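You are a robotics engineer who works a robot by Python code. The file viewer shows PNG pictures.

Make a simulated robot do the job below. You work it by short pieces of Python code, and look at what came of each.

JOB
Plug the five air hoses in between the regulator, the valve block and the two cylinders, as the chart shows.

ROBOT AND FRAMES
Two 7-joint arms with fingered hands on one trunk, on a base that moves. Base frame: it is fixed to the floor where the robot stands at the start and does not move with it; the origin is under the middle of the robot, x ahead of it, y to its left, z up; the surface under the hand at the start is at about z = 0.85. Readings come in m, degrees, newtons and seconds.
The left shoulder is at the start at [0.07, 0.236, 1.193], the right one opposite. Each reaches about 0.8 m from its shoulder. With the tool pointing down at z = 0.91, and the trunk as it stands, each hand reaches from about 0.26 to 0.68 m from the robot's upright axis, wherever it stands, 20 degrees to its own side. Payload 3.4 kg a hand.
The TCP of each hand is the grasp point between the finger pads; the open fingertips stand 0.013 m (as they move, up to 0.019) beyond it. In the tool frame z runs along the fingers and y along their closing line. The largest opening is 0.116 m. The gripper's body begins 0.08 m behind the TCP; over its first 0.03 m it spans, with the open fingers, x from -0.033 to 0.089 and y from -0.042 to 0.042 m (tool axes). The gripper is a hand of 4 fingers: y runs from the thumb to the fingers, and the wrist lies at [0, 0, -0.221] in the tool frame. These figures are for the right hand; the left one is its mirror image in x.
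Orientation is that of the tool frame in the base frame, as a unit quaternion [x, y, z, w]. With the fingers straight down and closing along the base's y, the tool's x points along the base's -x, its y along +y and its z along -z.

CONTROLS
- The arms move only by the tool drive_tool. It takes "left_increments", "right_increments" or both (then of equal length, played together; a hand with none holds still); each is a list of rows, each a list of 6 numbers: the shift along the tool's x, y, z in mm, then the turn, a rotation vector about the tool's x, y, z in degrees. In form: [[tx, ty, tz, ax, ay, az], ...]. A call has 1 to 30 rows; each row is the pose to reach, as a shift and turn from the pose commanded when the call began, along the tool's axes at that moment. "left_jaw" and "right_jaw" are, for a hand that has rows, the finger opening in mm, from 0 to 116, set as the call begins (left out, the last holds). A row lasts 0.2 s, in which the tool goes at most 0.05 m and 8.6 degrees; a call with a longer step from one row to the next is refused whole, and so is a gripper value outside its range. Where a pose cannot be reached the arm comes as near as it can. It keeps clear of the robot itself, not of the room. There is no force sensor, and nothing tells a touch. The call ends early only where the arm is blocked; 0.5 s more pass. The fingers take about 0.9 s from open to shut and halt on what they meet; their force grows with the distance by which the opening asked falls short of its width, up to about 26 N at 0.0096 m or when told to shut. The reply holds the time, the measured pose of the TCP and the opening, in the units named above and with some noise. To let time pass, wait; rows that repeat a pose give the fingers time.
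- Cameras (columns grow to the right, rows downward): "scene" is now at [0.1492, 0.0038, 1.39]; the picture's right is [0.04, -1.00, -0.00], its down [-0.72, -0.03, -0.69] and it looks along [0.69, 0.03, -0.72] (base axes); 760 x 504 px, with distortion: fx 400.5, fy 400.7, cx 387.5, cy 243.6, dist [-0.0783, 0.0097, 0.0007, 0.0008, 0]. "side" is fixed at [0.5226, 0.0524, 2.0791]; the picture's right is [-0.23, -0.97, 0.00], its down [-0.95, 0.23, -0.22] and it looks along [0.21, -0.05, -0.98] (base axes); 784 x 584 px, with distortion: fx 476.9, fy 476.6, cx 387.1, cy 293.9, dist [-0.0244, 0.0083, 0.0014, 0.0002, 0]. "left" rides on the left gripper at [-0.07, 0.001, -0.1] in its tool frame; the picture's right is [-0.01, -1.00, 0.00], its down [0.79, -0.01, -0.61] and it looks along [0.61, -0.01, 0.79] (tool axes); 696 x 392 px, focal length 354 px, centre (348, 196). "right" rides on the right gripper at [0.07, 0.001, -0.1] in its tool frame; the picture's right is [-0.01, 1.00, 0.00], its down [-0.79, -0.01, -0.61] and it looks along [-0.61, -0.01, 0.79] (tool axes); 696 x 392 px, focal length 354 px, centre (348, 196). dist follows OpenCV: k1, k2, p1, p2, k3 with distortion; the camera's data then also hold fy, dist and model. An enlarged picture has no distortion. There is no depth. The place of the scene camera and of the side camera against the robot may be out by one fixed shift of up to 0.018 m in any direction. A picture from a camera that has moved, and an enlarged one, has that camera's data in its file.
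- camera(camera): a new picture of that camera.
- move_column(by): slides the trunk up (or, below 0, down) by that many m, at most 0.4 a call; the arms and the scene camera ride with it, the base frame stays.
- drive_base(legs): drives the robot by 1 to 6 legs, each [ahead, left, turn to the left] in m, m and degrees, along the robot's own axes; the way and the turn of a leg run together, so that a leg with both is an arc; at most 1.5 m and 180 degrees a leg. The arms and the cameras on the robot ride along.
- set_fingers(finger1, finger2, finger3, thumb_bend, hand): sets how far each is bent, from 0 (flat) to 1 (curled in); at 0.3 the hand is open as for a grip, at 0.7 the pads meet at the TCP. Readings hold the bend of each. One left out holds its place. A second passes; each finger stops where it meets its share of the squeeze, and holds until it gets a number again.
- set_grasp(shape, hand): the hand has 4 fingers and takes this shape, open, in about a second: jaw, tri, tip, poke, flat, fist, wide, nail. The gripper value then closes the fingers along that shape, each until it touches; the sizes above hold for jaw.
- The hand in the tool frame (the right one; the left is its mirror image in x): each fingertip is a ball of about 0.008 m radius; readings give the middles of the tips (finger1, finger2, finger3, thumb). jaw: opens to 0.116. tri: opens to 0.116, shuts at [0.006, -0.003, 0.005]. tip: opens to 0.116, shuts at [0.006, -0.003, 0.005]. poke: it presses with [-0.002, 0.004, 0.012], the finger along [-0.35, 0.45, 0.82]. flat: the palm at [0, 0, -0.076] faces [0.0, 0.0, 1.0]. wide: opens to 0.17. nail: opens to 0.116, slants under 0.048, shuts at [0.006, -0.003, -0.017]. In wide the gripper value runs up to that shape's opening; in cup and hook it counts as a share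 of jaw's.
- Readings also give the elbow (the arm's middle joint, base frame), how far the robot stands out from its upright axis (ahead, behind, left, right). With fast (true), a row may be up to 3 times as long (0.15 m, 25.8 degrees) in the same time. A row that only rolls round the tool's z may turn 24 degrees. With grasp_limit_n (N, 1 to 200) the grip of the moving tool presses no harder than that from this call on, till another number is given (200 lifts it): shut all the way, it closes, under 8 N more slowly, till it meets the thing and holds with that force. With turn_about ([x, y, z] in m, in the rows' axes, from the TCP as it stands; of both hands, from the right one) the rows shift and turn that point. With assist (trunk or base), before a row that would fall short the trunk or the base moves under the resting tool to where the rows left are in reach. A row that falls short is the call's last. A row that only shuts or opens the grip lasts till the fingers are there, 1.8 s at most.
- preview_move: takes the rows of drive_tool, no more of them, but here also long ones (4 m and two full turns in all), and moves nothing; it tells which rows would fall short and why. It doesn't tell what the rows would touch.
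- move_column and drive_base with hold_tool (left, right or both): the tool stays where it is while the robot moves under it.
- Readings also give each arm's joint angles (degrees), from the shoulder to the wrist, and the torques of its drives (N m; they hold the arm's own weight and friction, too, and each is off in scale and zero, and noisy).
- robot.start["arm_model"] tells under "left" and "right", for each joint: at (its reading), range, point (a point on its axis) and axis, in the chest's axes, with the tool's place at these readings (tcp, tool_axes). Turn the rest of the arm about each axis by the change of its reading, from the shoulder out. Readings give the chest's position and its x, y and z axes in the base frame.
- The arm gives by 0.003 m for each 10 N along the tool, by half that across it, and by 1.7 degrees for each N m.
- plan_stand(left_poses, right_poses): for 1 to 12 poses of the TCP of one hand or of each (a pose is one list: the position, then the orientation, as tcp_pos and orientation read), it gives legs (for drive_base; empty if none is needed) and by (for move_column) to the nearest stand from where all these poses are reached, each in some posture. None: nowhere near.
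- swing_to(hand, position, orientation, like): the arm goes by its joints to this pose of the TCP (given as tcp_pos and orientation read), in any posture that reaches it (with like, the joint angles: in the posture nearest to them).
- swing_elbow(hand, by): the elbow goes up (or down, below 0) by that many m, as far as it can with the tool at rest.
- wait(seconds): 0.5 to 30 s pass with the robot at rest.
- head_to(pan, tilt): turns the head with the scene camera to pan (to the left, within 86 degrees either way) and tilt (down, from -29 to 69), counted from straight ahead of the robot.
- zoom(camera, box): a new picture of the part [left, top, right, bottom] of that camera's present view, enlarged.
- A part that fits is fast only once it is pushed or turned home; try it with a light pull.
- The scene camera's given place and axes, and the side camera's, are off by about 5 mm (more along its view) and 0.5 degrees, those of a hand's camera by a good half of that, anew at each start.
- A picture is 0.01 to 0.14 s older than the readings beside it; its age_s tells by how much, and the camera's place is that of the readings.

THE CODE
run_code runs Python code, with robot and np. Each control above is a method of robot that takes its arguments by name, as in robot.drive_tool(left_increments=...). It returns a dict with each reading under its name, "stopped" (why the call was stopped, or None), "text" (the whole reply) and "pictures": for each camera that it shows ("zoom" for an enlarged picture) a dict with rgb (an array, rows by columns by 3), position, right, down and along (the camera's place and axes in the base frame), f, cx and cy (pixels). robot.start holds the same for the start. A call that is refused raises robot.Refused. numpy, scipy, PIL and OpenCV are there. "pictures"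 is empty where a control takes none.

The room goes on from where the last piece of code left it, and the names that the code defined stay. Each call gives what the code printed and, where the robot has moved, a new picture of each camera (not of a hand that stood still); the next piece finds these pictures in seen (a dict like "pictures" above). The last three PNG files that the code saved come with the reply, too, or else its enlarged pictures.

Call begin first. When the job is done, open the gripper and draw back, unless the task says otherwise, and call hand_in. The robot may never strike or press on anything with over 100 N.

Request:
begin()

```text
The code runs in /workdir/runs/start0.
time_s: 0.0
left_tcp_pos: [0.3822, 0.1534, 1.2306]
left_orientation: [-0.001, 1.0, -0.001, 0.0]
left_width: 0.1159
left_shape: jaw
left_bend: [0.3, 0.3, 0.3, 0.3]
left_fingertips: [[-0.0186, 0.0658, 0.005], [0.0194, 0.0662, 0.006], [0.0186, -0.0662, 0.0053], [-0.0189, -0.0656, 0.0053]]
left_joint angles: [119.9, 41.3, -77.5, 101.0, -59.2, 115.2, -20.5]
left_joint torques: [10.0, -0.67, 4.43, -2.06, 0.0, 0.02, 0.0]
left_elbow: [0.2623, 0.3935, 1.3102]
right_tcp_pos: [0.5352, -0.1924, 1.1656]
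right_orientation: [0.0, 1.0, 0.0, 0.0]
right_width: 0.116
right_shape: jaw
right_bend: [0.3, 0.3, 0.3, 0.3]
right_fingertips: [[0.0189, 0.0658, 0.0049], [-0.0183, 0.066, 0.0047], [-0.0192, -0.0656, 0.0048], [0.0192, -0.0657, 0.0047]]
right_joint angles: [108.7, 32.3, -83.1, 71.0, -79.9, 110.8, 131.5]
right_joint torques: [12.02, 0.25, 7.19, -0.05, 0.06, -0.08, 0.14]
right_elbow: [0.3007, -0.3568, 1.2766]
trunk travel left (down, up): [-0.7, 0.24]
robot x, y, heading: [0.0023, 0.0019, -0.0]
stands out: [0.586, 0.263, 0.464, 0.427]
chest position: [0.003, 0.0006, 1.1941]
chest axes: [[1.0, 0.0, -0.003], [0.0, 1.0, 0.0], [0.003, 0.0, 1.0]]
head pan, tilt: [2.3, 46.3]
at 0 s; pictures: scene, right, left, side
```

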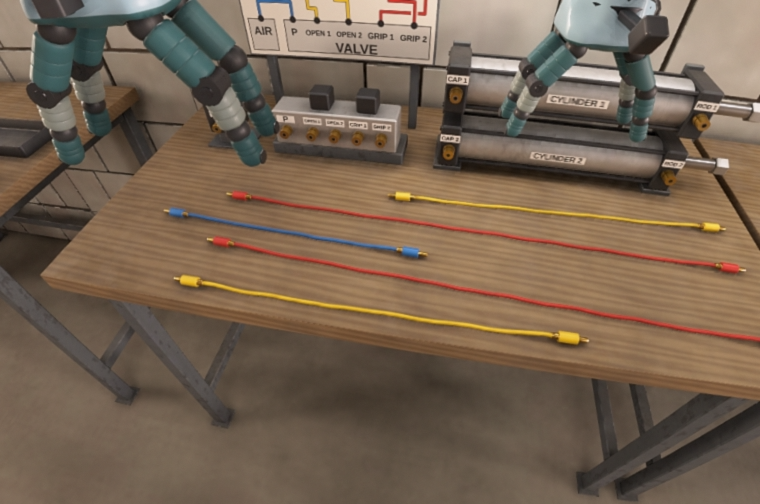

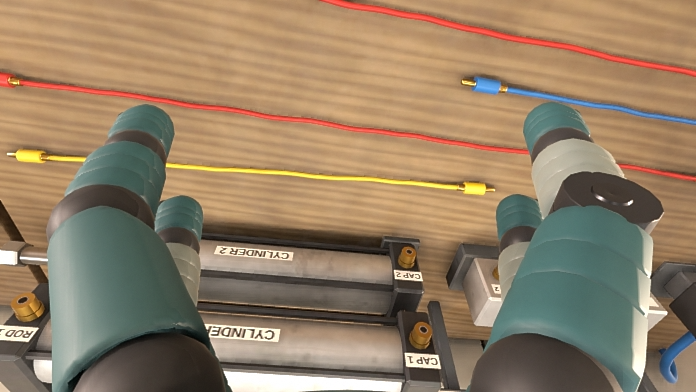

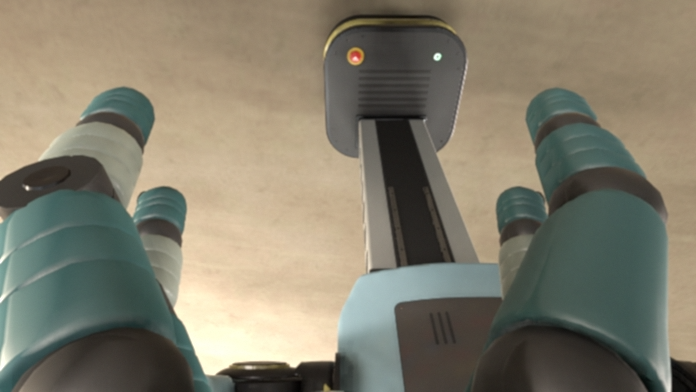

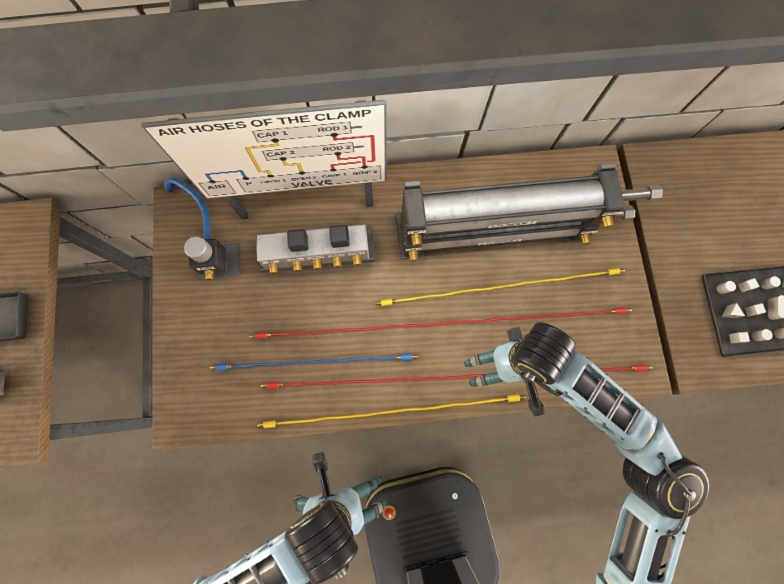

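```python
import json
print(robot.start.keys())
print(json.dumps(robot.start["arm_model"]))
r=robot.zoom(camera="side", box=[140,90,400,210])
r2=robot.zoom(camera="side", box=[170,210,390,300])
r3=robot.zoom(camera="side", box=[390,150,680,290])
print(r['text']); print({k:v for k,v in r['pictures']['zoom'].items() if k!='rgb'})
print({k:v for k,v in robot.start['pictures']['scene'].items() if k!='rgb'})
```

```text
dict_keys(['stopped', 'text', 'time_s', 'left_tcp_pos', 'left_orientation', 'left_width', 'left_shape', 'left_bend', 'left_fingertips', 'left_joint angles', 'left_joint torques', 'left_elbow', 'right_tcp_pos', 'right_orientation', 'right_width', 'right_shape', 'right_bend', 'right_fingertips', 'right_joint angles', 'right_joint torques', 'right_elbow', 'trunk travel left (down, up)', 'robot x, y, heading', 'stands out', 'chest position', 'chest axes', 'head pan, tilt', 'pictures', 'arm_model'])
{"left": {"at": [119.88, 41.26, -77.52, 101.05, -59.17, 115.17, -20.49], "range": [[-66.0, 170.0], [-23.0, 147.0], [-147.0, 147.0], [2.0, 144.0], [-164.0, 164.0], [-115.0, 115.0], [-172.0, 172.0]], "point": [[0.0665, 0.1692, 0.0003], [0.0665, 0.2361, 0.0003], [0.1198, 0.2902, 0.0312], [0.2573, 0.3954, 0.1179], [0.3088, 0.3277, 0.1728], [0.374, 0.153, 0.2611], [0.3743, 0.1529, 0.2061]], "axis": [[0.0, -1.0, 0.0], [-0.5008, 0.0, 0.8655], [-0.6506, -0.6595, -0.3765], [0.6124, -0.1624, -0.7737], [-0.3161, 0.8467, -0.4279], [0.9361, 0.3518, 0.0046], [-0.0053, 0.0011, 1.0]], "slides": [false, false, false, false, false, false, false], "tcp": [0.3752, 0.1527, 0.0397], "tool_axes": [[-1.0, -0.0019, -0.0053], [-0.0019, 1.0, -0.0011], [0.0053, -0.0011, -1.0]]}, "right": {"at": [108.73, 32.27, -83.14, 70.99, -79.95, 110.79, 131.52], "range": [[-66.0, 170.0], [-23.0, 147.0], [-147.0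, 147.0], [2.0, 144.0], [-164.0, 164.0], [-115.0, 115.0], [-172.0, 172.0]], "point": [[0.0665, -0.1692, 0.0003], [0.0665, -0.2361, 0.0003], [0.1321, -0.2799, 0.0228], [0.2985, -0.3581, 0.0833], [0.3837, -0.3202, 0.1229], [0.5278, -0.1923, 0.1969], [0.528, -0.1923, 0.1419]], "axis": [[0.0, -1.0, 0.0], [0.3239, 0.0, -0.9461], [0.7999, -0.5339, 0.2738], [-0.3819, -0.1011, 0.9187], [0.6982, 0.6197, 0.3584], [-0.6629, 0.7487, -0.0032], [0.005, 0.0001, -1.0]], "slides": [false, false, false, false, false, false, false], "tcp": [0.5289, -0.1923, -0.0245], "tool_axes": [[-1.0, -0.0001, -0.005], [-0.0001, 1.0, 0.0001], [0.005, 0.0001, -1.0]]}}
2.98 times; it has an f, cx and cy of its own
{'position': array([0.5226, 0.0524, 2.0791]), 'right': array([-0.2307, -0.973 ,  0.    ]), 'down': array([-0.9499,  0.2253, -0.2167]), 'along': array([ 0.2109, -0.05  , -0.9762]), 'f': 1422.5, 'cx': 745.2, 'cy': 725.7, 'age_s': 0.035}
{'position': array([0.1492, 0.0038, 1.39  ]), 'right': array([ 4.000e-02, -9.992e-01, -1.000e-04]), 'down': array([-0.7244, -0.0289, -0.6888]), 'along': array([ 0.6882,  0.0276, -0.725 ]), 'f': 400.5, 'cx': 387.5, 'cy': 243.6, 'fy': 400.7, 'dist': array([-0.0783,  0.0097,  0.0007,  0.0008,  0.    ]), 'model': 'radial', 'age_s': 0.025}
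at 0 s; pictures: 002_zoom.png, 003_zoom.png, 004_zoom.png
```

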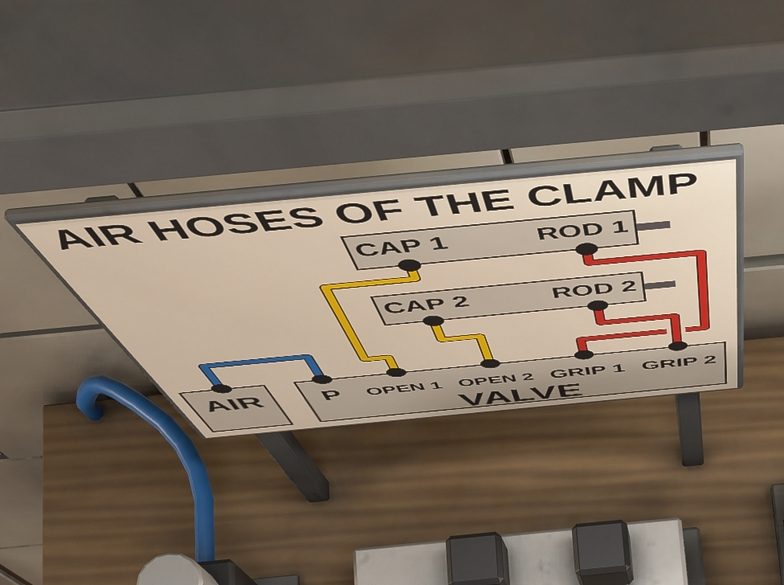

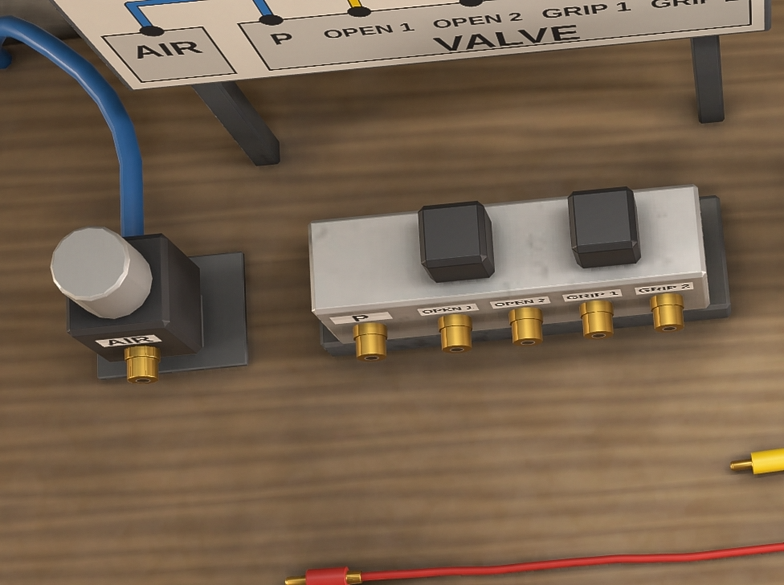

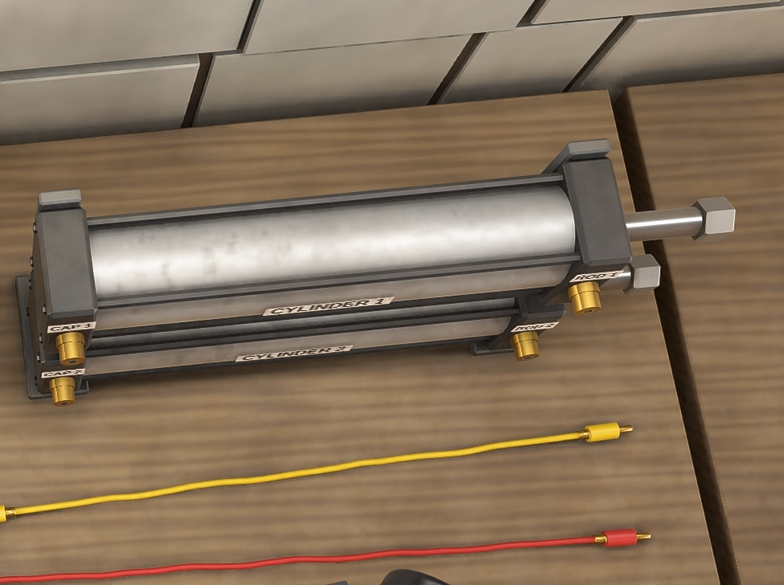

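```python
r=robot.zoom(camera="scene", box=[265,80,415,180])
r2=robot.zoom(camera="scene", box=[370,180,460,270])
r3=robot.zoom(camera="right", box=[430,50,550,120])
```

```text
at 0 s; pictures: 005_zoom.png, 006_zoom.png, 007_zoom.png
```

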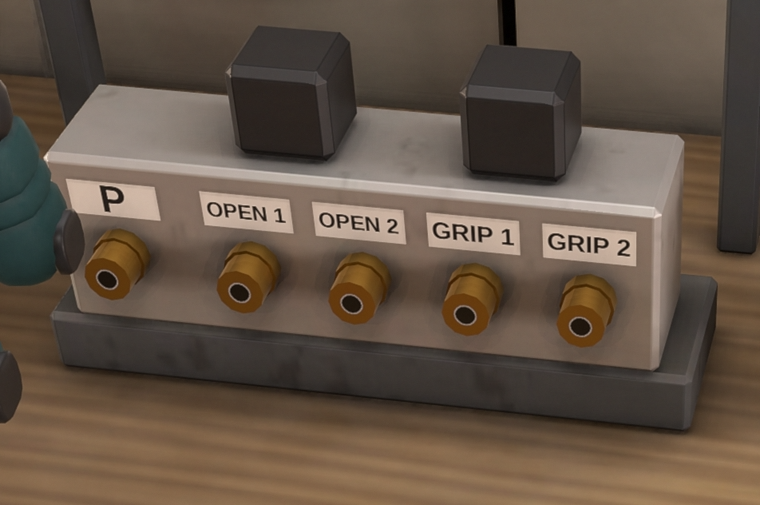

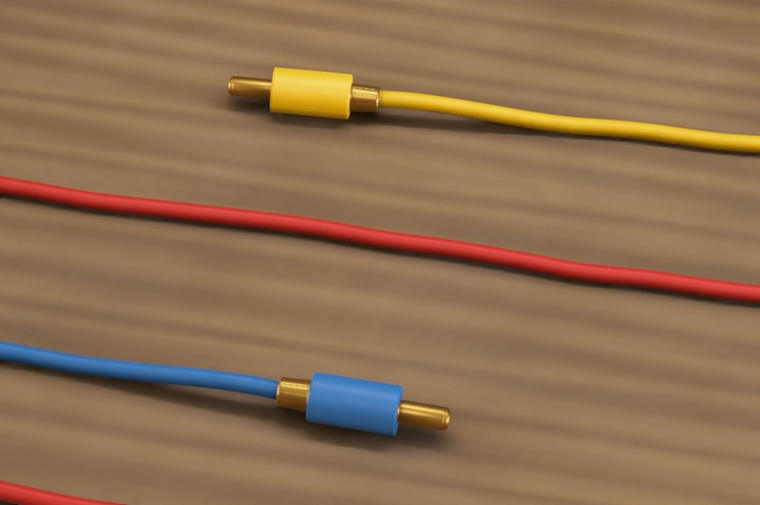

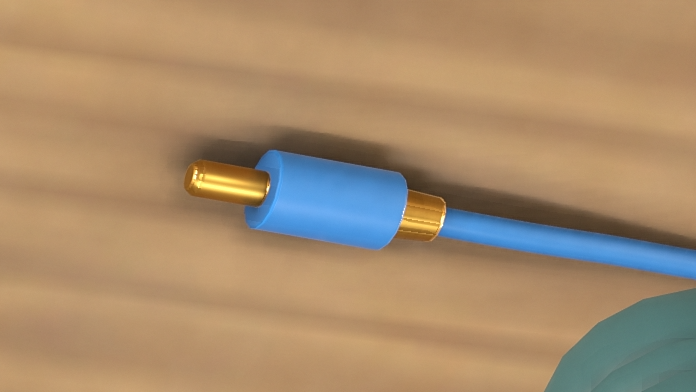

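```python
import numpy as np, cv2
from PIL import Image, ImageDraw
from scipy.spatial.transform import Rotation as Rot
np.set_printoptions(precision=4, suppress=True, linewidth=160)
def ray(pic,u,v):
    f=pic['f']; fy=pic.get('fy',f)
    if 'dist' in pic and pic['dist'] is not None:
        K=np.array([[f,0,pic['cx']],[0,fy,pic['cy']],[0,0,1.]])
        x,y=cv2.undistortPoints(np.array([[[u,v]]],float),K,np.array(pic['dist'],float))[0,0]
    else:
        x=(u-pic['cx'])/f; y=(v-pic['cy'])/fy
    d=np.array(pic['along'])+x*np.array(pic['right'])+y*np.array(pic['down'])
    return np.array(pic['position'],float), d/np.linalg.norm(d)
def proj(pic,P):
    P=np.array(P,float)-pic['position']
    z=P@pic['along']; x=P@pic['right']/z; y=P@pic['down']/z
    f=pic['f']; fy=pic.get('fy',f)
    if 'dist' in pic and pic['dist'] is not None:
        k1,k2,p1,p2,k3=pic['dist']; r2=x*x+y*y; s=1+k1*r2+k2*r2*r2+k3*r2**3
        x,y=x*s+2*p1*x*y+p2*(r2+2*x*x), y*s+p1*(r2+2*y*y)+2*p2*x*y
    return np.array([pic['cx']+f*x,pic['cy']+fy*y]).T
def onz(pic,u,v,z):
    o,d=ray(pic,u,v); return o+d*(z-o[2])/d[2]
def tri(obs):
    A=np.zeros((3,3));b=np.zeros(3);rs=[]
    for pic,u,v in obs:
        o,d=ray(pic,u,v); M=np.eye(3)-np.outer(d,d); A+=M;b+=M@o; rs.append((o,M))
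    P=np.linalg.solve(A,b)
    return P,[round(float(np.linalg.norm(M@(P-o)))*1000,1) for o,M in rs]
S0=robot.start['pictures']
zs_valve=r['pictures']['zoom']
side_valve=robot.zoom(camera="side", box=[170,210,390,300])['pictures']['zoom']
side_cyl=robot.zoom(camera="side", box=[390,150,680,290])['pictures']['zoom']
sc_cap=robot.zoom(camera="scene", box=[410,60,540,180])['pictures']['zoom']
sc_rod=robot.zoom(camera="scene", box=[630,90,760,200])['pictures']['zoom']
sv=[(106,279),(239,292),(351,303),(465,315),(580,326)]
sd=[(372,355),(457,347),(528,341),(598,333),(669,327)]
for a,b in zip(sv,sd): print(tri([(zs_valve,*a),(side_valve,*b)]))
ends={'y_far':[(377,303),(626,270)],'r_far':[(250,337),(633,310)],'b':[(209,368),(418,356)],'r_near':[(261,386),(654,367)],'y_near':[(256,425),(526,397)]}
ends_sc={'y_far':[(389,196),(726,229)],'r_far':[(226,194),(746,270)],'b':[(164,212),(427,254)],'r_near':[(206,239),None],'y_near':[(174,279),(588,341)]}
for k in ends:
    p=[onz(S0['side'],*e,0.857) for e in ends[k]]
    print(k,p,np.linalg.norm(p[0]-p[1]))
    for e,e2 in zip(ends[k],ends_sc[k]):
        if e2: print('   ',tri([(S0['side'],*e),(S0['scene'],*e2)]))
```

```text
(array([0.8867, 0.2541, 0.9393]), [0.2, 0.2])
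(array([0.8787, 0.1951, 0.9392]), [0.3, 0.3])
(array([0.8714, 0.146 , 0.9396]), [0.2, 0.2])
(array([0.8662, 0.0971, 0.9383]), [0.3, 0.3])
(array([0.8587, 0.048 , 0.939 ]), [0.0, 0.0])
y_far [array([0.769 , 0.0211, 0.857 ]), array([ 0.7036, -0.646 ,  0.857 ])] 0.6703149876579041
    (array([0.7643, 0.0236, 0.8795]), [1.9, 1.9])
    (array([ 0.7014, -0.6328,  0.8774]), [1.6, 1.6])
r_far [array([0.7575, 0.3601, 0.857 ]), array([ 0.5964, -0.6272,  0.857 ])] 1.0003686817507065
    (array([0.7522, 0.3524, 0.8854]), [0.5, 0.5])
    (array([ 0.5965, -0.6134,  0.8778]), [2.5, 2.5])
b [array([0.7034, 0.4757, 0.857 ]), array([ 0.6104, -0.0494,  0.857 ])] 0.5332421709558908
    (array([0.701 , 0.4658, 0.8797]), [2.1, 2.1])
    (array([ 0.6086, -0.0462,  0.8833]), [1.0, 1.0])
r_near [array([0.6285, 0.3542, 0.857 ]), array([ 0.4436, -0.6297,  0.857 ])] 1.0011332453901847
    (array([0.6259, 0.3471, 0.8863]), [0.1, 0.1])
y_near [array([0.5375, 0.3832, 0.857 ]), array([ 0.4483, -0.2883,  0.857 ])] 0.6773613713509572
    (array([0.5381, 0.3755, 0.8799]), [1.7, 1.7])
    (array([ 0.4506, -0.2798,  0.878 ]), [2.7, 2.7])
at 0 s; pictures: 009_zoom.png, 010_zoom.png, 011_zoom.png
```

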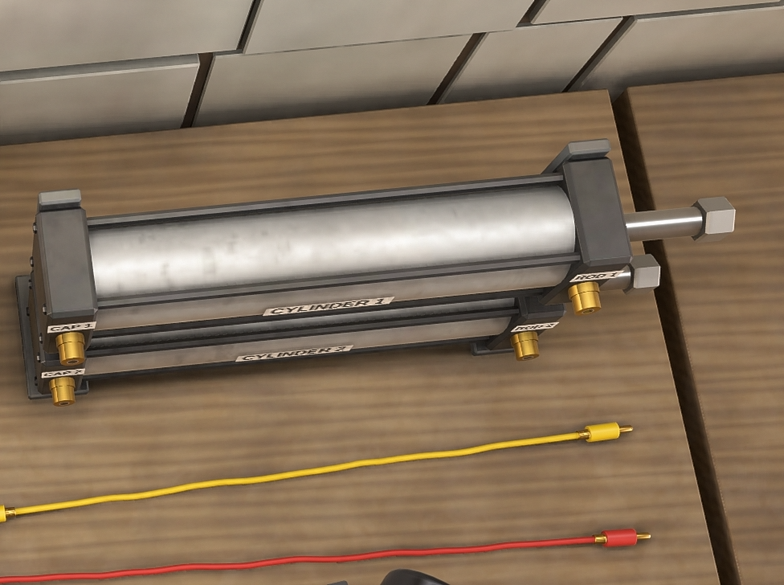

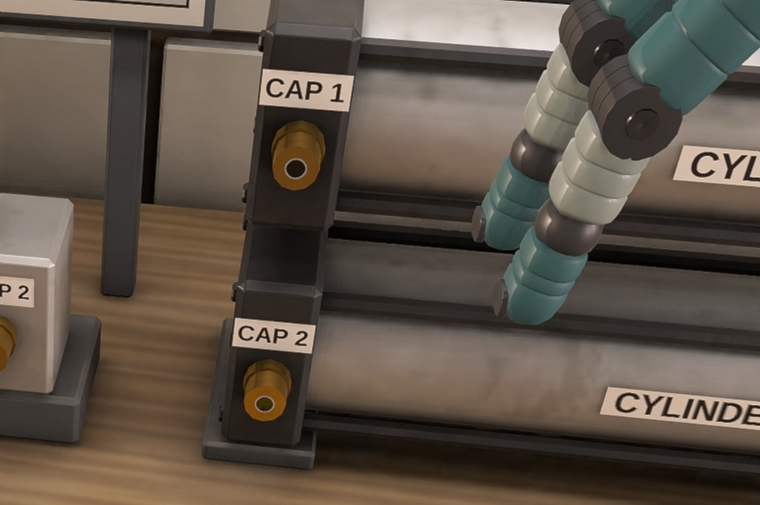

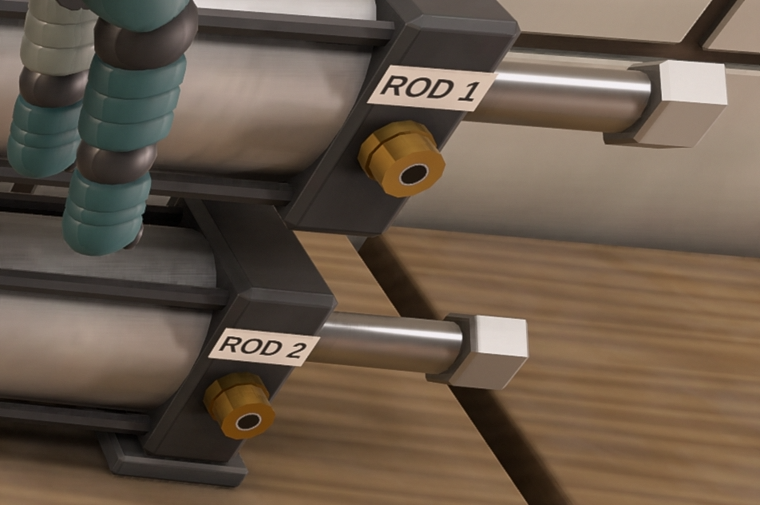

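```python
print('CAP1',tri([(sc_cap,296,168),(side_cyl,72,361)]))
print('CAP2',tri([(sc_cap,264,403),(side_cyl,64,402)]))
print('ROD1',tri([(sc_rod,414,174),(side_cyl,586,309)]))
print('ROD2',tri([(sc_rod,249,421),(side_cyl,528,356)]))
print('AIR',onz(side_valve,143,378,0.94))
for px in [(153,449),(669,395),(153,180),(617,146)]: print('table',onz(S0['side'],*px,0.87))
for sh in ['tri','tip','nail']:
    r=robot.set_grasp(shape=sh,hand='right')
    print(sh,r['right_fingertips'],r['right_width'],r['right_bend'])
    for j in [40,17]:
        r=robot.drive_tool(right_increments=[[0,0,0,0,0,0]]*3,right_jaw=j)
        print('  ',j,r['right_fingertips'],r['right_width'],r['right_bend'])
    z=robot.zoom(camera='scene',box=[470,0,710,170])
    a=z['pictures']['zoom']['rgb']; b=robot.camera(camera='right')['pictures']['right']['rgb']
    im=Image.new('RGB',(a.shape[1]+b.shape[1],max(a.shape[0],b.shape[0]))); im.paste(Image.fromarray(a),(0,0)); im.paste(Image.fromarray(b),(a.shape[1],0)); im.save(f'shape_{sh}.png')
print(r['text'])
```

```text
CAP1 (array([ 0.8399, -0.0922,  1.0509]), [0.1, 0.1])
CAP2 (array([ 0.8406, -0.092 ,  0.9274]), [0.5, 0.5])
ROD1 (array([ 0.7847, -0.5319,  1.0478]), [0.1, 0.1])
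ROD2 (array([ 0.7843, -0.532 ,  0.9241]), [0.7, 0.7])
AIR [0.9069 0.4122 0.94  ]
table [0.5389 0.6352 0.87  ]
table [ 0.37   -0.6352  0.87  ]
table [1.2478 0.5457 0.87  ]
table [ 1.0503 -0.7374  0.87  ]
tri [[0.0189, 0.0658, 0.0049], [-0.0183, 0.066, 0.0047], [-0.0192, -0.0656, 0.0048], [0.0192, -0.0657, 0.0047]] 0.116 [0.3, 0.3, 0.3, 0.3]
   40 [[0.0191, 0.0275, 0.0052], [-0.0187, 0.0281, 0.0051], [-0.0196, -0.0283, 0.0046], [0.0187, -0.0285, 0.0049]] 0.0387 [0.56, 0.56, 0.56, 0.57]
   17 [[0.0192, 0.0158, 0.0052], [-0.0194, 0.0162, 0.0047], [-0.0185, -0.0162, 0.0036], [0.0197, -0.0163, 0.0039]] 0.0176 [0.65, 0.65, 0.65, 0.64]
tip [[0.0196, 0.0641, 0.0048], [-0.0186, 0.0636, 0.0049], [-0.0189, -0.0641, 0.0048], [0.0192, -0.065, 0.0047]] 0.1147 [0.31, 0.31, 0.31, 0.3]
   40 [[0.0192, 0.027, 0.0059], [-0.0189, 0.027, 0.0044], [-0.0195, -0.0268, 0.0048], [0.0189, -0.0276, 0.0032]] 0.0395 [0.57, 0.57, 0.57, 0.56]
   17 [[0.0185, 0.0156, 0.0059], [-0.0192, 0.0165, 0.0044], [-0.0189, -0.0158, 0.0045], [0.0186, -0.0172, 0.0051]] 0.0158 [0.65, 0.65, 0.65, 0.64]
nail [[0.0187, 0.0638, 0.0054], [-0.0186, 0.0641, 0.0048], [-0.0191, -0.064, 0.0051], [0.0189, -0.0645, 0.0041]] 0.1159 [0.31, 0.31, 0.31, 0.3]
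   40 [[0.0195, 0.0261, -0.0157], [-0.0188, 0.0263, -0.0159], [-0.0193, -0.0261, -0.0157], [0.0197, -0.0258, -0.0159]] 0.0396 [0.61, 0.6, 0.6, 0.48]
   17 [[0.0194, 0.0158, -0.018], [-0.0189, 0.0159, -0.0185], [-0.0185, -0.016, -0.0181], [0.0188, -0.0157, -0.0169]] 0.0163 [0.7, 0.7, 0.7, 0.48]
time_s: 13.8
left_tcp_pos: [0.382, 0.1534, 1.2307]
left_orientation: [-0.001, 1.0, -0.001, -0.001]
left_width: 0.1159
left_shape: jaw
left_bend: [0.3, 0.3, 0.3, 0.3]
left_fingertips: [[-0.0186, 0.0658, 0.005], [0.0194, 0.0662, 0.006], [0.0186, -0.0662, 0.0053], [-0.0189, -0.0656, 0.0053]]
left_joint angles: [119.9, 41.2, -77.5, 101.0, -59.1, 115.2, -20.5]
left_joint torques: [9.92, -0.7, 4.41, -2.06, 0.0, 0.05, 0.0]
left_elbow: [0.2623, 0.3935, 1.3102]
right_tcp_pos: [0.5358, -0.1923, 1.1655]
right_orientation: [0.0, 1.0, 0.0, 0.0]
right_width: 0.0163
right_shape: nail
right_bend: [0.7, 0.7, 0.7, 0.48]
right_fingertips: [[0.0194, 0.0158, -0.018], [-0.0189, 0.0159, -0.0185], [-0.0185, -0.016, -0.0181], [0.0188, -0.0157, -0.0169]]
right_joint angles: [108.8, 32.4, -83.1, 71.3, -79.8, 110.9, 131.7]
right_joint torques: [12.02, 0.26, 7.52, -0.4, 0.04, -0.12, 0.11]
right_elbow: [0.3027, -0.3578, 1.2777]
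right joints allow a turn about the tool's z of: [40.0, -300.0]
trunk travel left (down, up): [-0.7, 0.24]
robot x, y, heading: [0.0023, 0.0019, -0.0]
stands out: [0.585, 0.263, 0.464, 0.427]
chest position: [0.003, 0.0006, 1.1941]
chest axes: [[1.0, 0.0, -0.003], [0.0, 1.0, 0.0], [0.003, 0.0, 1.0]]
head pan, tilt: [2.3, 46.3]
at 14 s; pictures: scene, right, side, shape_tri.png, shape_tip.png, shape_nail.png
```

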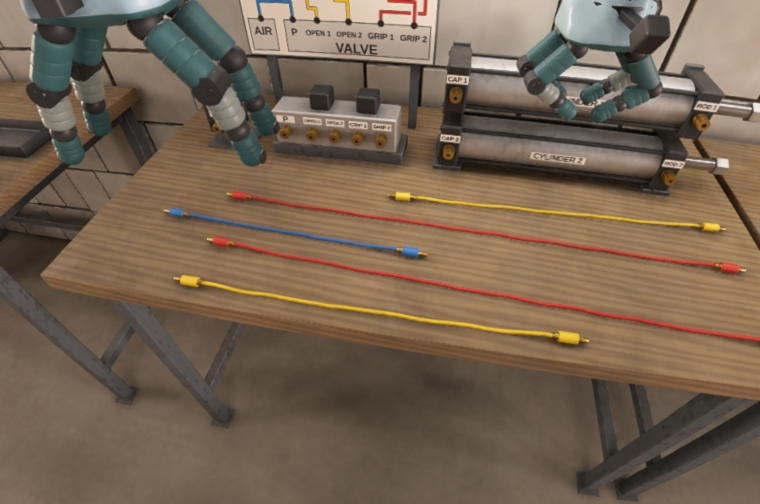

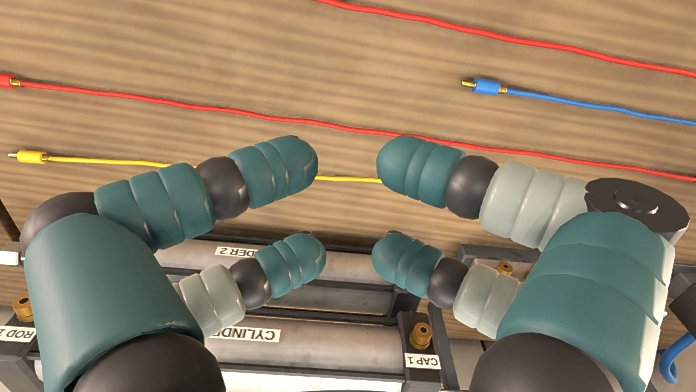

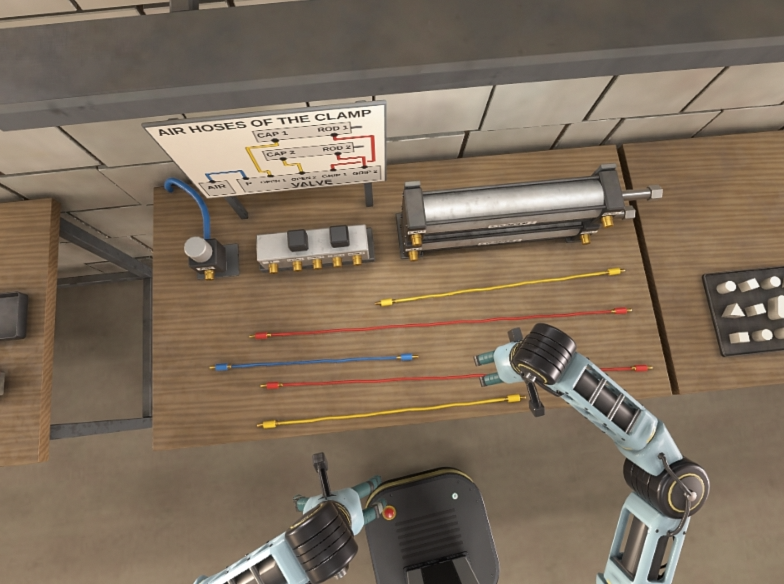

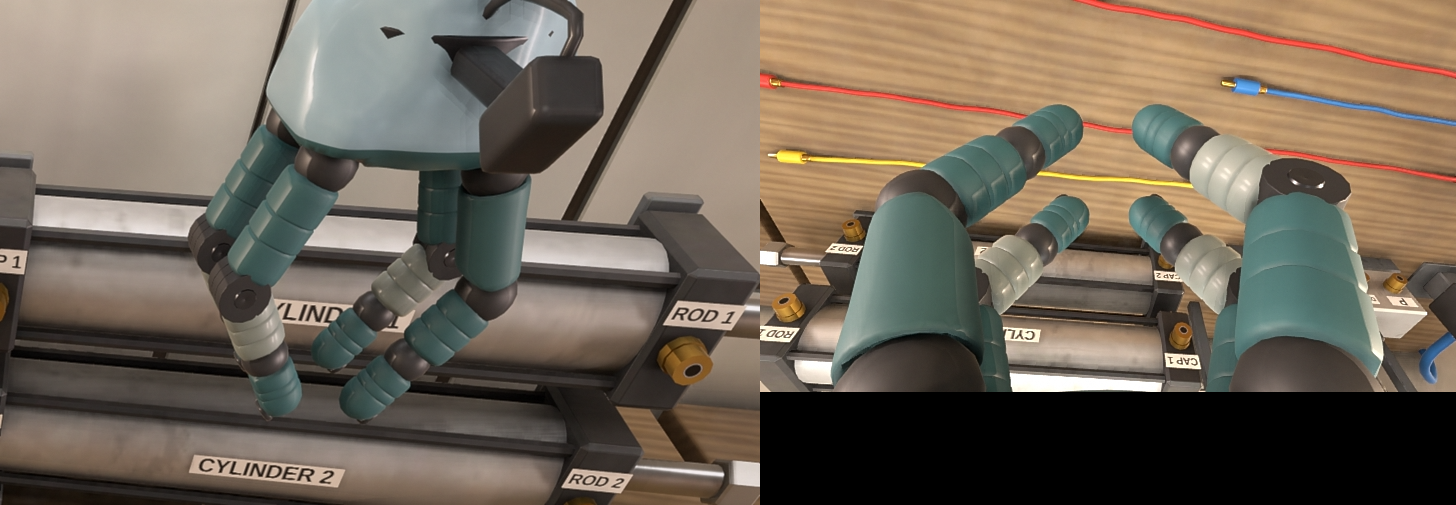

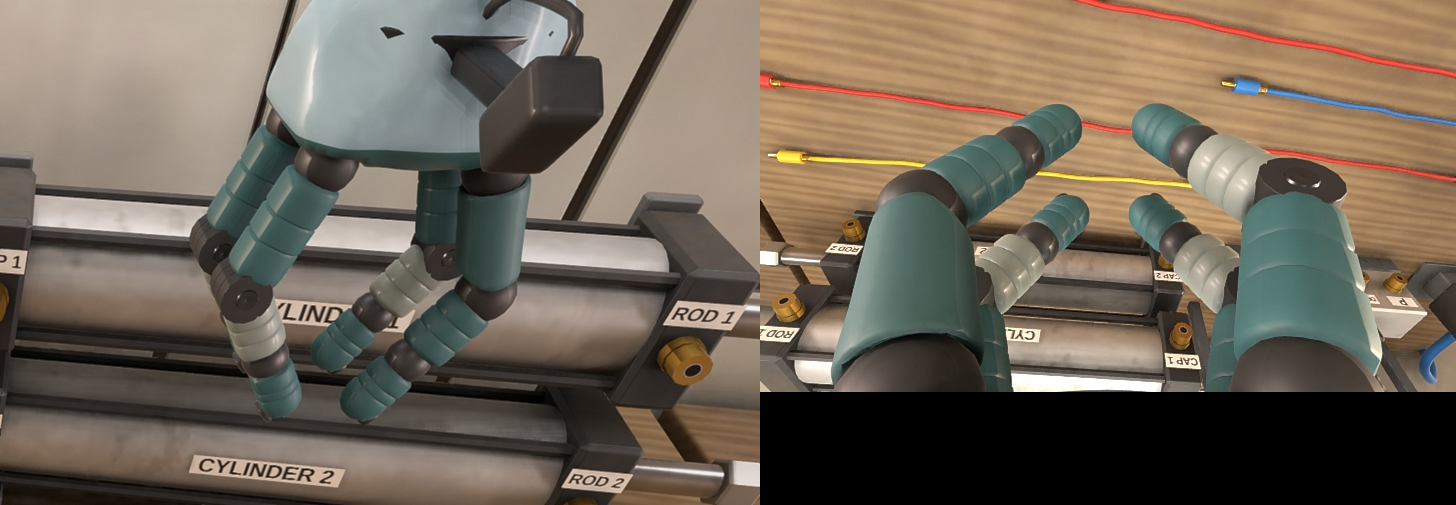

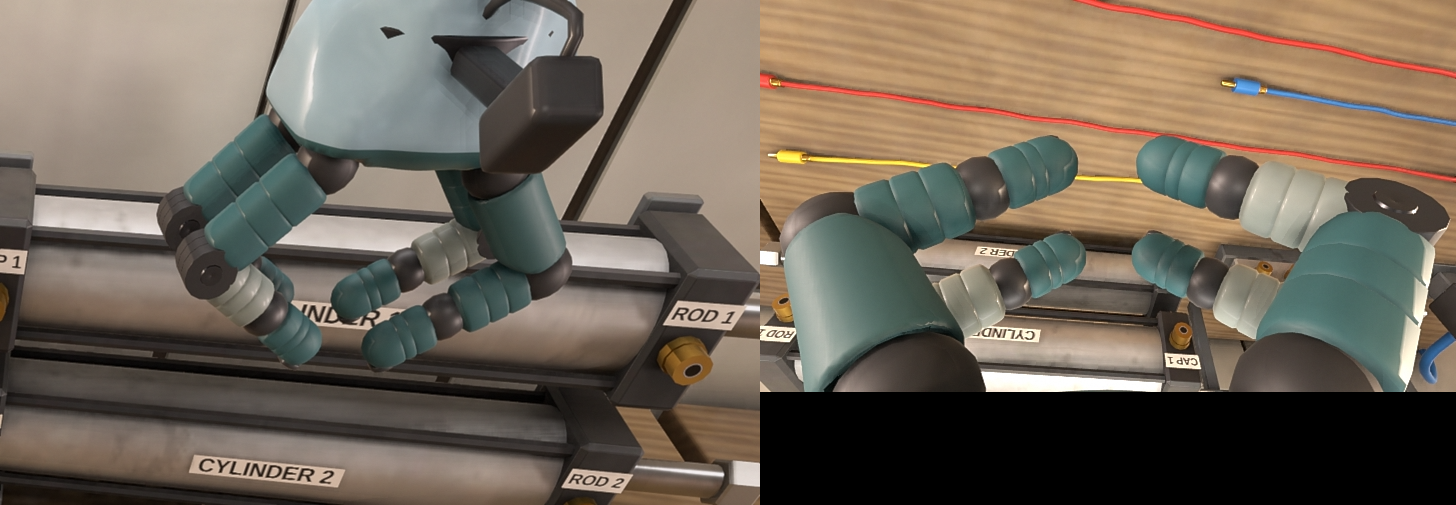

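```python
r=robot.set_grasp(shape='jaw',hand='right')
r=robot.head_to(pan=0,tilt=5); up=r['pictures']['scene']; Image.fromarray(up['rgb']).save('up.png')
r=robot.head_to(pan=0,tilt=69); dn=r['pictures']['scene']; Image.fromarray(dn['rgb']).save('dn.png')
r=robot.head_to(pan=0,tilt=46)
TH=np.radians(-7.25); U=np.array([np.cos(TH),np.sin(TH),0]); V=np.array([-np.sin(TH),np.cos(TH),0]); Z=np.array([0,0,1.])
RT=np.array([U,V,Z]).T
def T(p): return RT.T@np.array(p)
def B(p): return RT@np.array(p,float)
for px in [(220,422),(588,490),(628,497),(124,400)]: print(T(onz(S0['scene'],*px,0)))
for px in [(430,468),(470,475),(375,490)]: print(onz(S0['side'],*px,0.25))
```

```text
Traceback (most recent call last):
  File "code5", line 3, in <module>
    r=robot.head_to(pan=0,tilt=5); up=r['pictures']['scene']; Image.fromarray(up['rgb']).save('up.png')
                                      ~~~~~~~~~~~~~^^^^^^^^^
KeyError: 'scene'
at 16 s; pictures: scene, right, side
```

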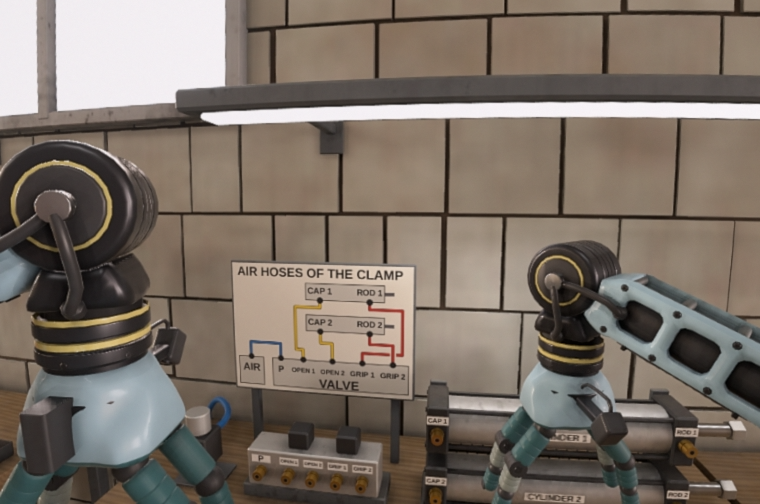

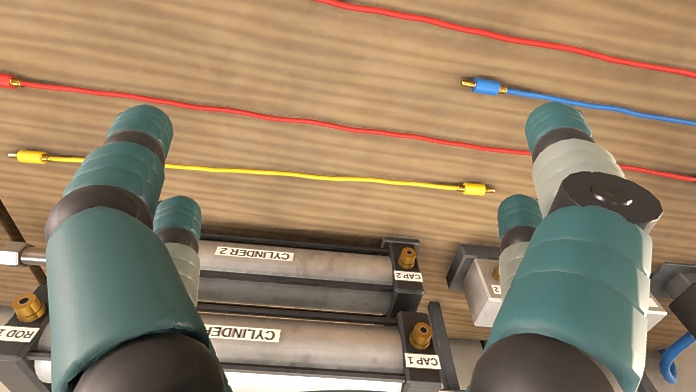

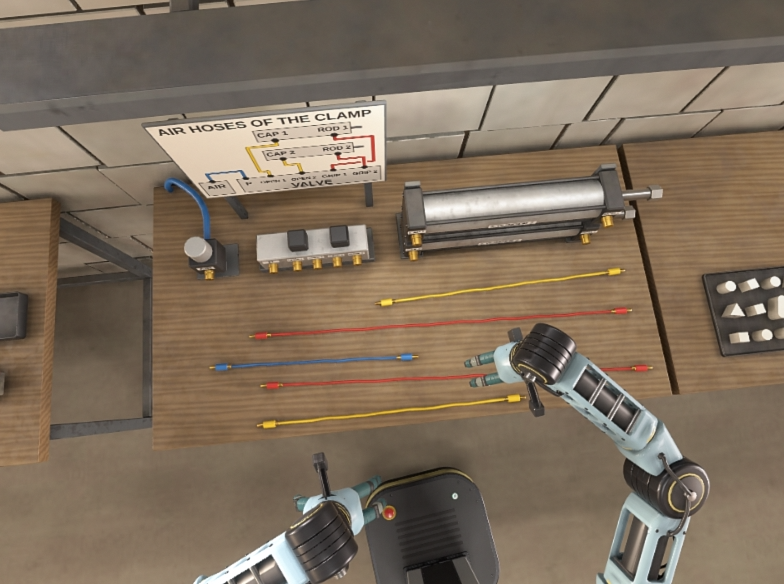

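```python
z=robot.zoom(camera='scene',box=[220,250,430,400]); Image.fromarray(z['pictures']['zoom']['rgb']).save('chart.png')
robot.head_to(pan=0,tilt=69); dn=robot.camera(camera='scene')['pictures']['scene']; Image.fromarray(dn['rgb']).save('dn.png')
r=robot.head_to(pan=0,tilt=46)
TH=np.radians(-7.25); U=np.array([np.cos(TH),np.sin(TH),0]); V=np.array([-np.sin(TH),np.cos(TH),0]); Z=np.array([0,0,1.])
RT=np.array([U,V,Z]).T
def T(p): return RT.T@np.array(p)
def B(p): return RT@np.array(p,float)
for px in [(220,422),(588,490),(628,497),(124,400)]: print(T(onz(S0['scene'],*px,0)))
for px in [(430,468),(470,475),(375,490)]: print(onz(S0['side'],*px,0.25))
print({k:v for k,v in dn.items() if k!='rgb'})
```

```text
[0.5214 0.6697 0.    ]
[ 0.5099 -0.5493  0.    ]
[ 0.505  -0.6732  0.    ]
[0.5234 1.0532 0.    ]
[ 0.2497 -0.0434  0.25  ]
[ 0.1925 -0.1787  0.25  ]
[0.2223 0.1686 0.25  ]
{'position': array([0.1178, 0.    , 1.3586]), 'right': array([-0.0001, -1.    ,  0.    ]), 'down': array([-0.9331,  0.0001, -0.3597]), 'along': array([ 0.3597,  0.    , -0.9331]), 'f': 400.5, 'cx': 387.5, 'cy': 243.6, 'fy': 400.7, 'dist': array([-0.0783,  0.0097,  0.0007,  0.0008,  0.    ]), 'model': 'radial', 'age_s': 0.033}
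at 19 s; pictures: scene, side, chart.png, dn.png
```

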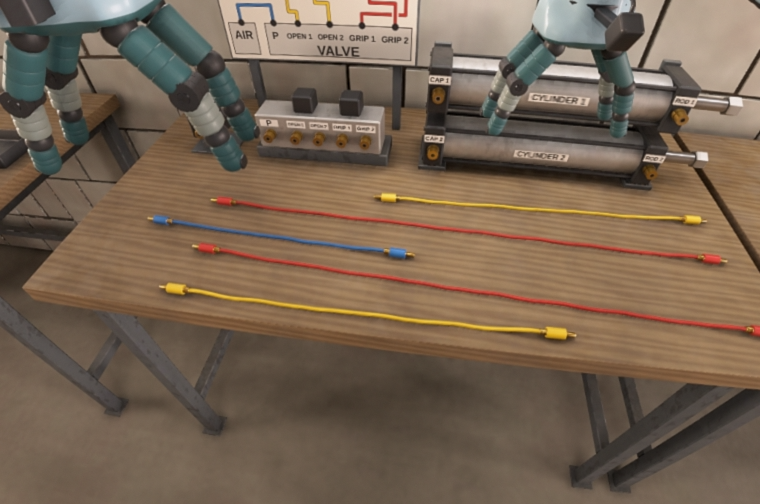

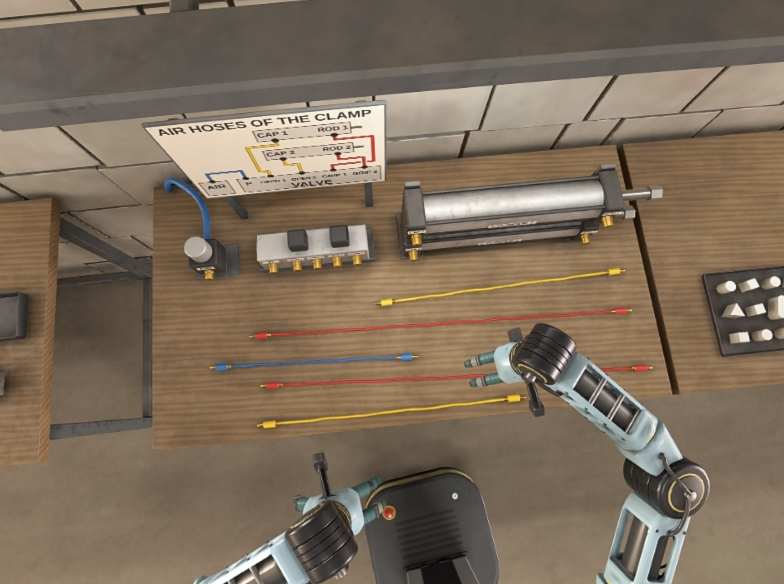

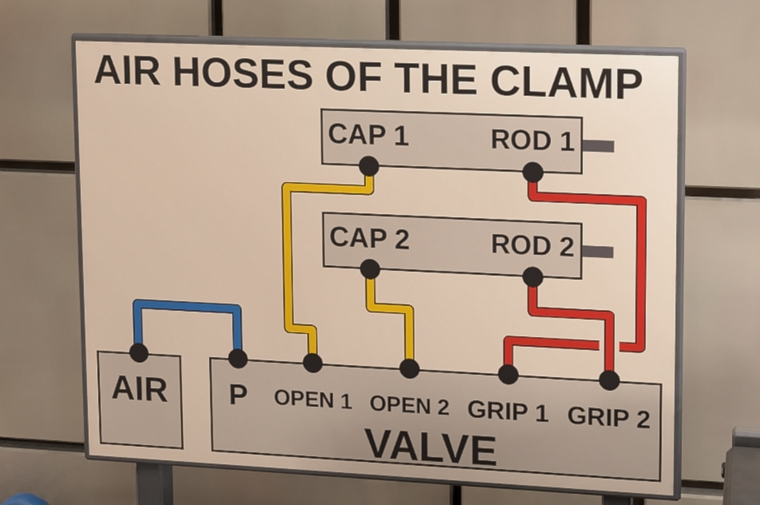

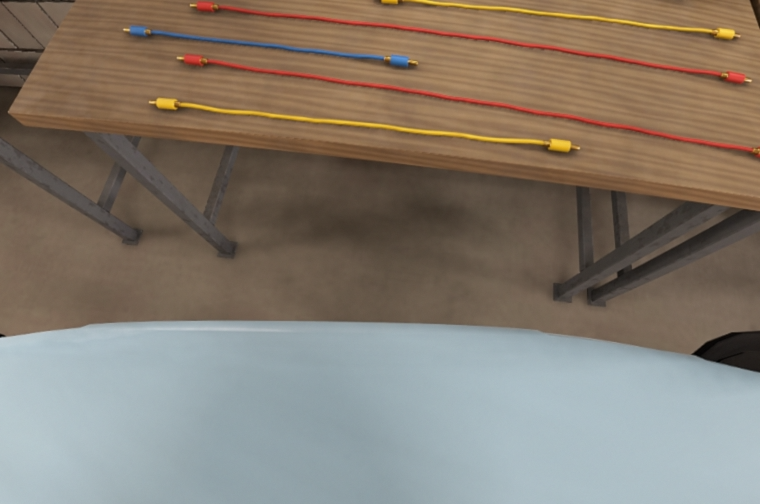

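```python
from scipy.optimize import least_squares
AM=robot.start['arm_model']
def fk(hand,q,full=False):
    m=AM[hand]; R=np.eye(3); t=np.zeros(3); pts=[]
    for i in range(7):
        a=np.array(m['axis'][i]); p=np.array(m['point'][i])
        pts.append(R@p+t)
        Ri=Rot.from_rotvec(a/np.linalg.norm(a)*np.radians(q[i]-m['at'][i])).as_matrix()
        t=R@(p-Ri@p)+t; R=R@Ri
    P=R@np.array(m['tcp'])+t; Rt=R@np.array(m['tool_axes']).T
    return (P,Rt,pts) if full else (P,Rt)
def Rtool(hand,yaw,pitch=0,roll=0):
    # yaw: direction of the plug (front of hand) from table u, ccw; pitch>0: fingers lean forward
    R0=np.array([[-1,0,0],[0,1,0],[0,0,-1.]]) if hand=='right' else np.array([[1,0,0],[0,-1,0],[0,0,-1.]])
    return RT@Rot.from_euler('ZYX',[yaw,-pitch,roll],degrees=True).as_matrix()@R0
def ik(hand,P,R,stand,q0,chestz=1.194):
    # stand: (u,v,yaw rel. table)
    Rc=RT@Rot.from_euler('z',stand[2],degrees=True).as_matrix(); pc=B([stand[0],stand[1],chestz])
    Pl=Rc.T@(P-pc); Rl=Rc.T@R
    rg=np.array(AM[hand]['range'])
    def res(q):
        p,r=fk(hand,q); return np.r_[(p-Pl)*1000,Rot.from_matrix(Rl.T@r).as_rotvec(degrees=True)*3,(q-q0)[:6]*0.003]
    s=least_squares(res,np.clip(q0,rg[:,0]+1,rg[:,1]-1),bounds=(rg[:,0],rg[:,1]))
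    return s.x.round(0),round(float(np.linalg.norm(s.fun[:6])),1), (T(Rc@fk(hand,s.x,True)[2][3]+pc)).round(2)
qa=np.array([80,32,-83,60,-80,90,131.]); qb=np.array([80,32,-83,60,100,-90,-48.])
for nm,P,yaw,st in [('yfarL',(0.755,0.08,0.87),90,(0.22,0.3,0)),('OPEN2',(0.81,0.255,0.93),0,(0.22,0.3,0)),('CAP2',(0.81,0.015,0.92),0,(0.22,0.1,0)),('CAP1',(0.81,0.015,1.04),0,(0.22,0.1,0)),('yfarR',(0.76,-0.3,0.87),-90,(0.22,0.1,0)),('ROD2',(0.81,-0.43,0.92),0,(0.22,-0.2,0)),('rfarR',(0.67,-0.5,0.87),-90,(0.22,-0.2,0)),('ynearL',(0.487,0.4,0.87),90,(0.2,0.4,0))]:
    for q0 in (qa,qb): print(nm,ik('right',B(P),Rtool('right',yaw),st,q0))
p=fk('right',AM['right']['at'],True)[2]; print(np.linalg.norm(p[3]-p[1]),np.linalg.norm(p[5]-p[3]))
```

```text
yfarL (array([ 78.,  40., -91.,  80., -98.,  80.,  40.]), 0.0, array([ 0.51, -0.09,  1.15]))
yfarL (array([  78.,   40.,  -91.,   80.,   82.,  -80., -140.]), 0.0, array([ 0.51, -0.09,  1.15]))
OPEN2 (array([ 86.,   2., -91.,  42., -92.,  86., 130.]), 0.0, array([0.56, 0.08, 1.17]))
OPEN2 (array([ 86.,   2., -91.,  42.,  88., -86., -50.]), 0.0, array([0.56, 0.08, 1.17]))
CAP2 (array([ 84.,  10., -91.,  50., -93.,  85., 130.]), 0.0, array([ 0.56, -0.16,  1.17]))
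CAP2 (array([ 84.,  10., -91.,  50.,  87., -85., -50.]), 0.0, array([ 0.56, -0.16,  1.17]))
CAP1 (array([ 96.,  10., -87.,  49., -88.,  97., 129.]), 0.0, array([ 0.56, -0.15,  1.22]))
CAP1 (array([ 96.,  10., -87.,  49.,  92., -97., -50.]), 0.0, array([ 0.56, -0.15,  1.22]))
yfarR (array([ 104.,   40., -147.,   55.,  -44.,   63.,  172.]), 23.6, array([ 0.51, -0.3 ,  1.22]))
yfarR (array([ 77.,  54., -88.,  68.,  86., -79.,  14.]), 0.0, array([ 0.46, -0.34,  1.15]))
ROD2 (array([ 84.,  32., -89.,  61., -93.,  85., 120.]), 0.0, array([ 0.53, -0.55,  1.17]))
ROD2 (array([ 84.,  32., -89.,  61.,  87., -85., -60.]), 0.0, array([ 0.53, -0.55,  1.17]))
rfarR (array([ 111.,   50., -147.,   82.,  -45.,   58.,  172.]), 74.2, array([ 0.47, -0.63,  1.24]))
rfarR (array([ 74.,  64., -89., 104.,  80., -79.,  40.]), 0.0, array([ 0.43, -0.67,  1.16]))
ynearL (array([  77.,   19.,  -99.,  120., -108.,   85.,  103.]), 0.0, array([0.53, 0.1 , 1.13]))
ynearL (array([ 77.,  19., -99., 120.,  72., -85., -77.]), 0.0, array([0.53, 0.1 , 1.13]))
0.2749490861959719 0.30491488976434067
at 19 s; pictures: none, as the robot has not moved
```

```python
ST={}
def upd(r):
    for k,v in r.items():
        if k not in('pictures',): ST[k]=v
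    return r
upd(r)
def pose(h): return np.array(ST[h+'_tcp_pos'],float), Rot.from_quat(ST[h+'_orientation']).as_matrix()
def quat(R): return Rot.from_matrix(R).as_quat().tolist()
def ypr(h,R=None):
    if R is None: R=pose(h)[1]
    M=RT.T@R@(RT.T@Rtool(h,0)).T
    y,p,ro=Rot.from_matrix(M).as_euler('ZYX',degrees=True); return np.array([y,-p,ro])
def show(h):
    print(h,'T',T(pose(h)[0]),'ypr',ypr(h).round(1),'w',ST[h+'_width'],'q',ST[h+'_joint angles'],'stopped',ST.get('stopped'))
for h,P in (('right',(0.48,-0.25,1.12)),('left',(0.42,0.28,1.12))):
    P=np.array(P); R=Rtool(h,0)
    q,e,el=ik(h,P,R,(0,0,7.25),qb); print(q,e,el)
    try:
        r=upd(robot.swing_to(hand=h,position=P.tolist(),orientation=quat(R),like=q.tolist())); show(h)
    except robot.Refused as ex: print('refused',ex)
print(r['text'])
```

```text
[  99.   50.  -77.   93.   98. -110.  -38.] 0.0 [ 0.31 -0.39  1.23]
right T [ 0.5082 -0.188   1.1199] ypr [-0.1 -0.   0.3] w 0.1158 q [101.8, 51.9, -79.2, 95.0, 99.5, -108.9, -37.3] stopped None
[  97.   63.  -72.  108.  102. -112.  -49.] 0.0 [0.15 0.49 1.22]
left T [0.3815 0.3302 1.1186] ypr [-0.1 -0.1 -0. ] w 0.116 q [102.9, 64.5, -77.8, 109.5, 103.8, -110.3, -49.3] stopped None
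time_s: 28.1
left_tcp_pos: [0.4201, 0.2794, 1.1186]
left_orientation: [0.998, -0.064, -0.001, 0.0]
left_width: 0.116
left_shape: jaw
left_bend: [0.3, 0.3, 0.3, 0.3]
left_fingertips: [[-0.0186, 0.0658, 0.005], [0.0194, 0.0662, 0.006], [0.0186, -0.0662, 0.0053], [-0.0189, -0.0656, 0.0053]]
left_joint angles: [102.9, 64.5, -77.8, 109.5, 103.8, -110.3, -49.3]
left_joint torques: [9.64, -0.71, 5.12, -0.44, 0.11, -0.02, 0.03]
left_elbow: [0.2047, 0.4707, 1.2301]
right_tcp_pos: [0.4793, -0.2502, 1.1203]
right_orientation: [0.063, 0.998, 0.0, 0.0]
right_width: 0.1158
right_shape: jaw
right_bend: [0.3, 0.3, 0.3, 0.3]
right_fingertips: [[0.0188, 0.0664, 0.0043], [-0.0192, 0.0655, 0.0055], [-0.0181, -0.0664, 0.0043], [0.0189, -0.066, 0.0045]]
right_joint angles: [102.0, 51.6, -79.2, 94.7, 99.5, -109.3, -37.3]
right_joint torques: [9.8, -0.35, 8.22, -0.08, 0.06, -0.15, 0.09]
right_elbow: [0.2548, -0.4315, 1.2367]
trunk travel left (down, up): [-0.7, 0.24]
robot x, y, heading: [0.0023, 0.0019, -0.0]
stands out: [0.53, 0.263, 0.54, 0.502]
chest position: [0.0032, 0.0005, 1.194]
chest axes: [[1.0, 0.0, -0.0027], [0.0, 1.0, -0.0002], [0.0027, 0.0002, 1.0]]
head pan, tilt: [0.0, 46.1]
at 28 s; pictures: scene, right, left, side
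```

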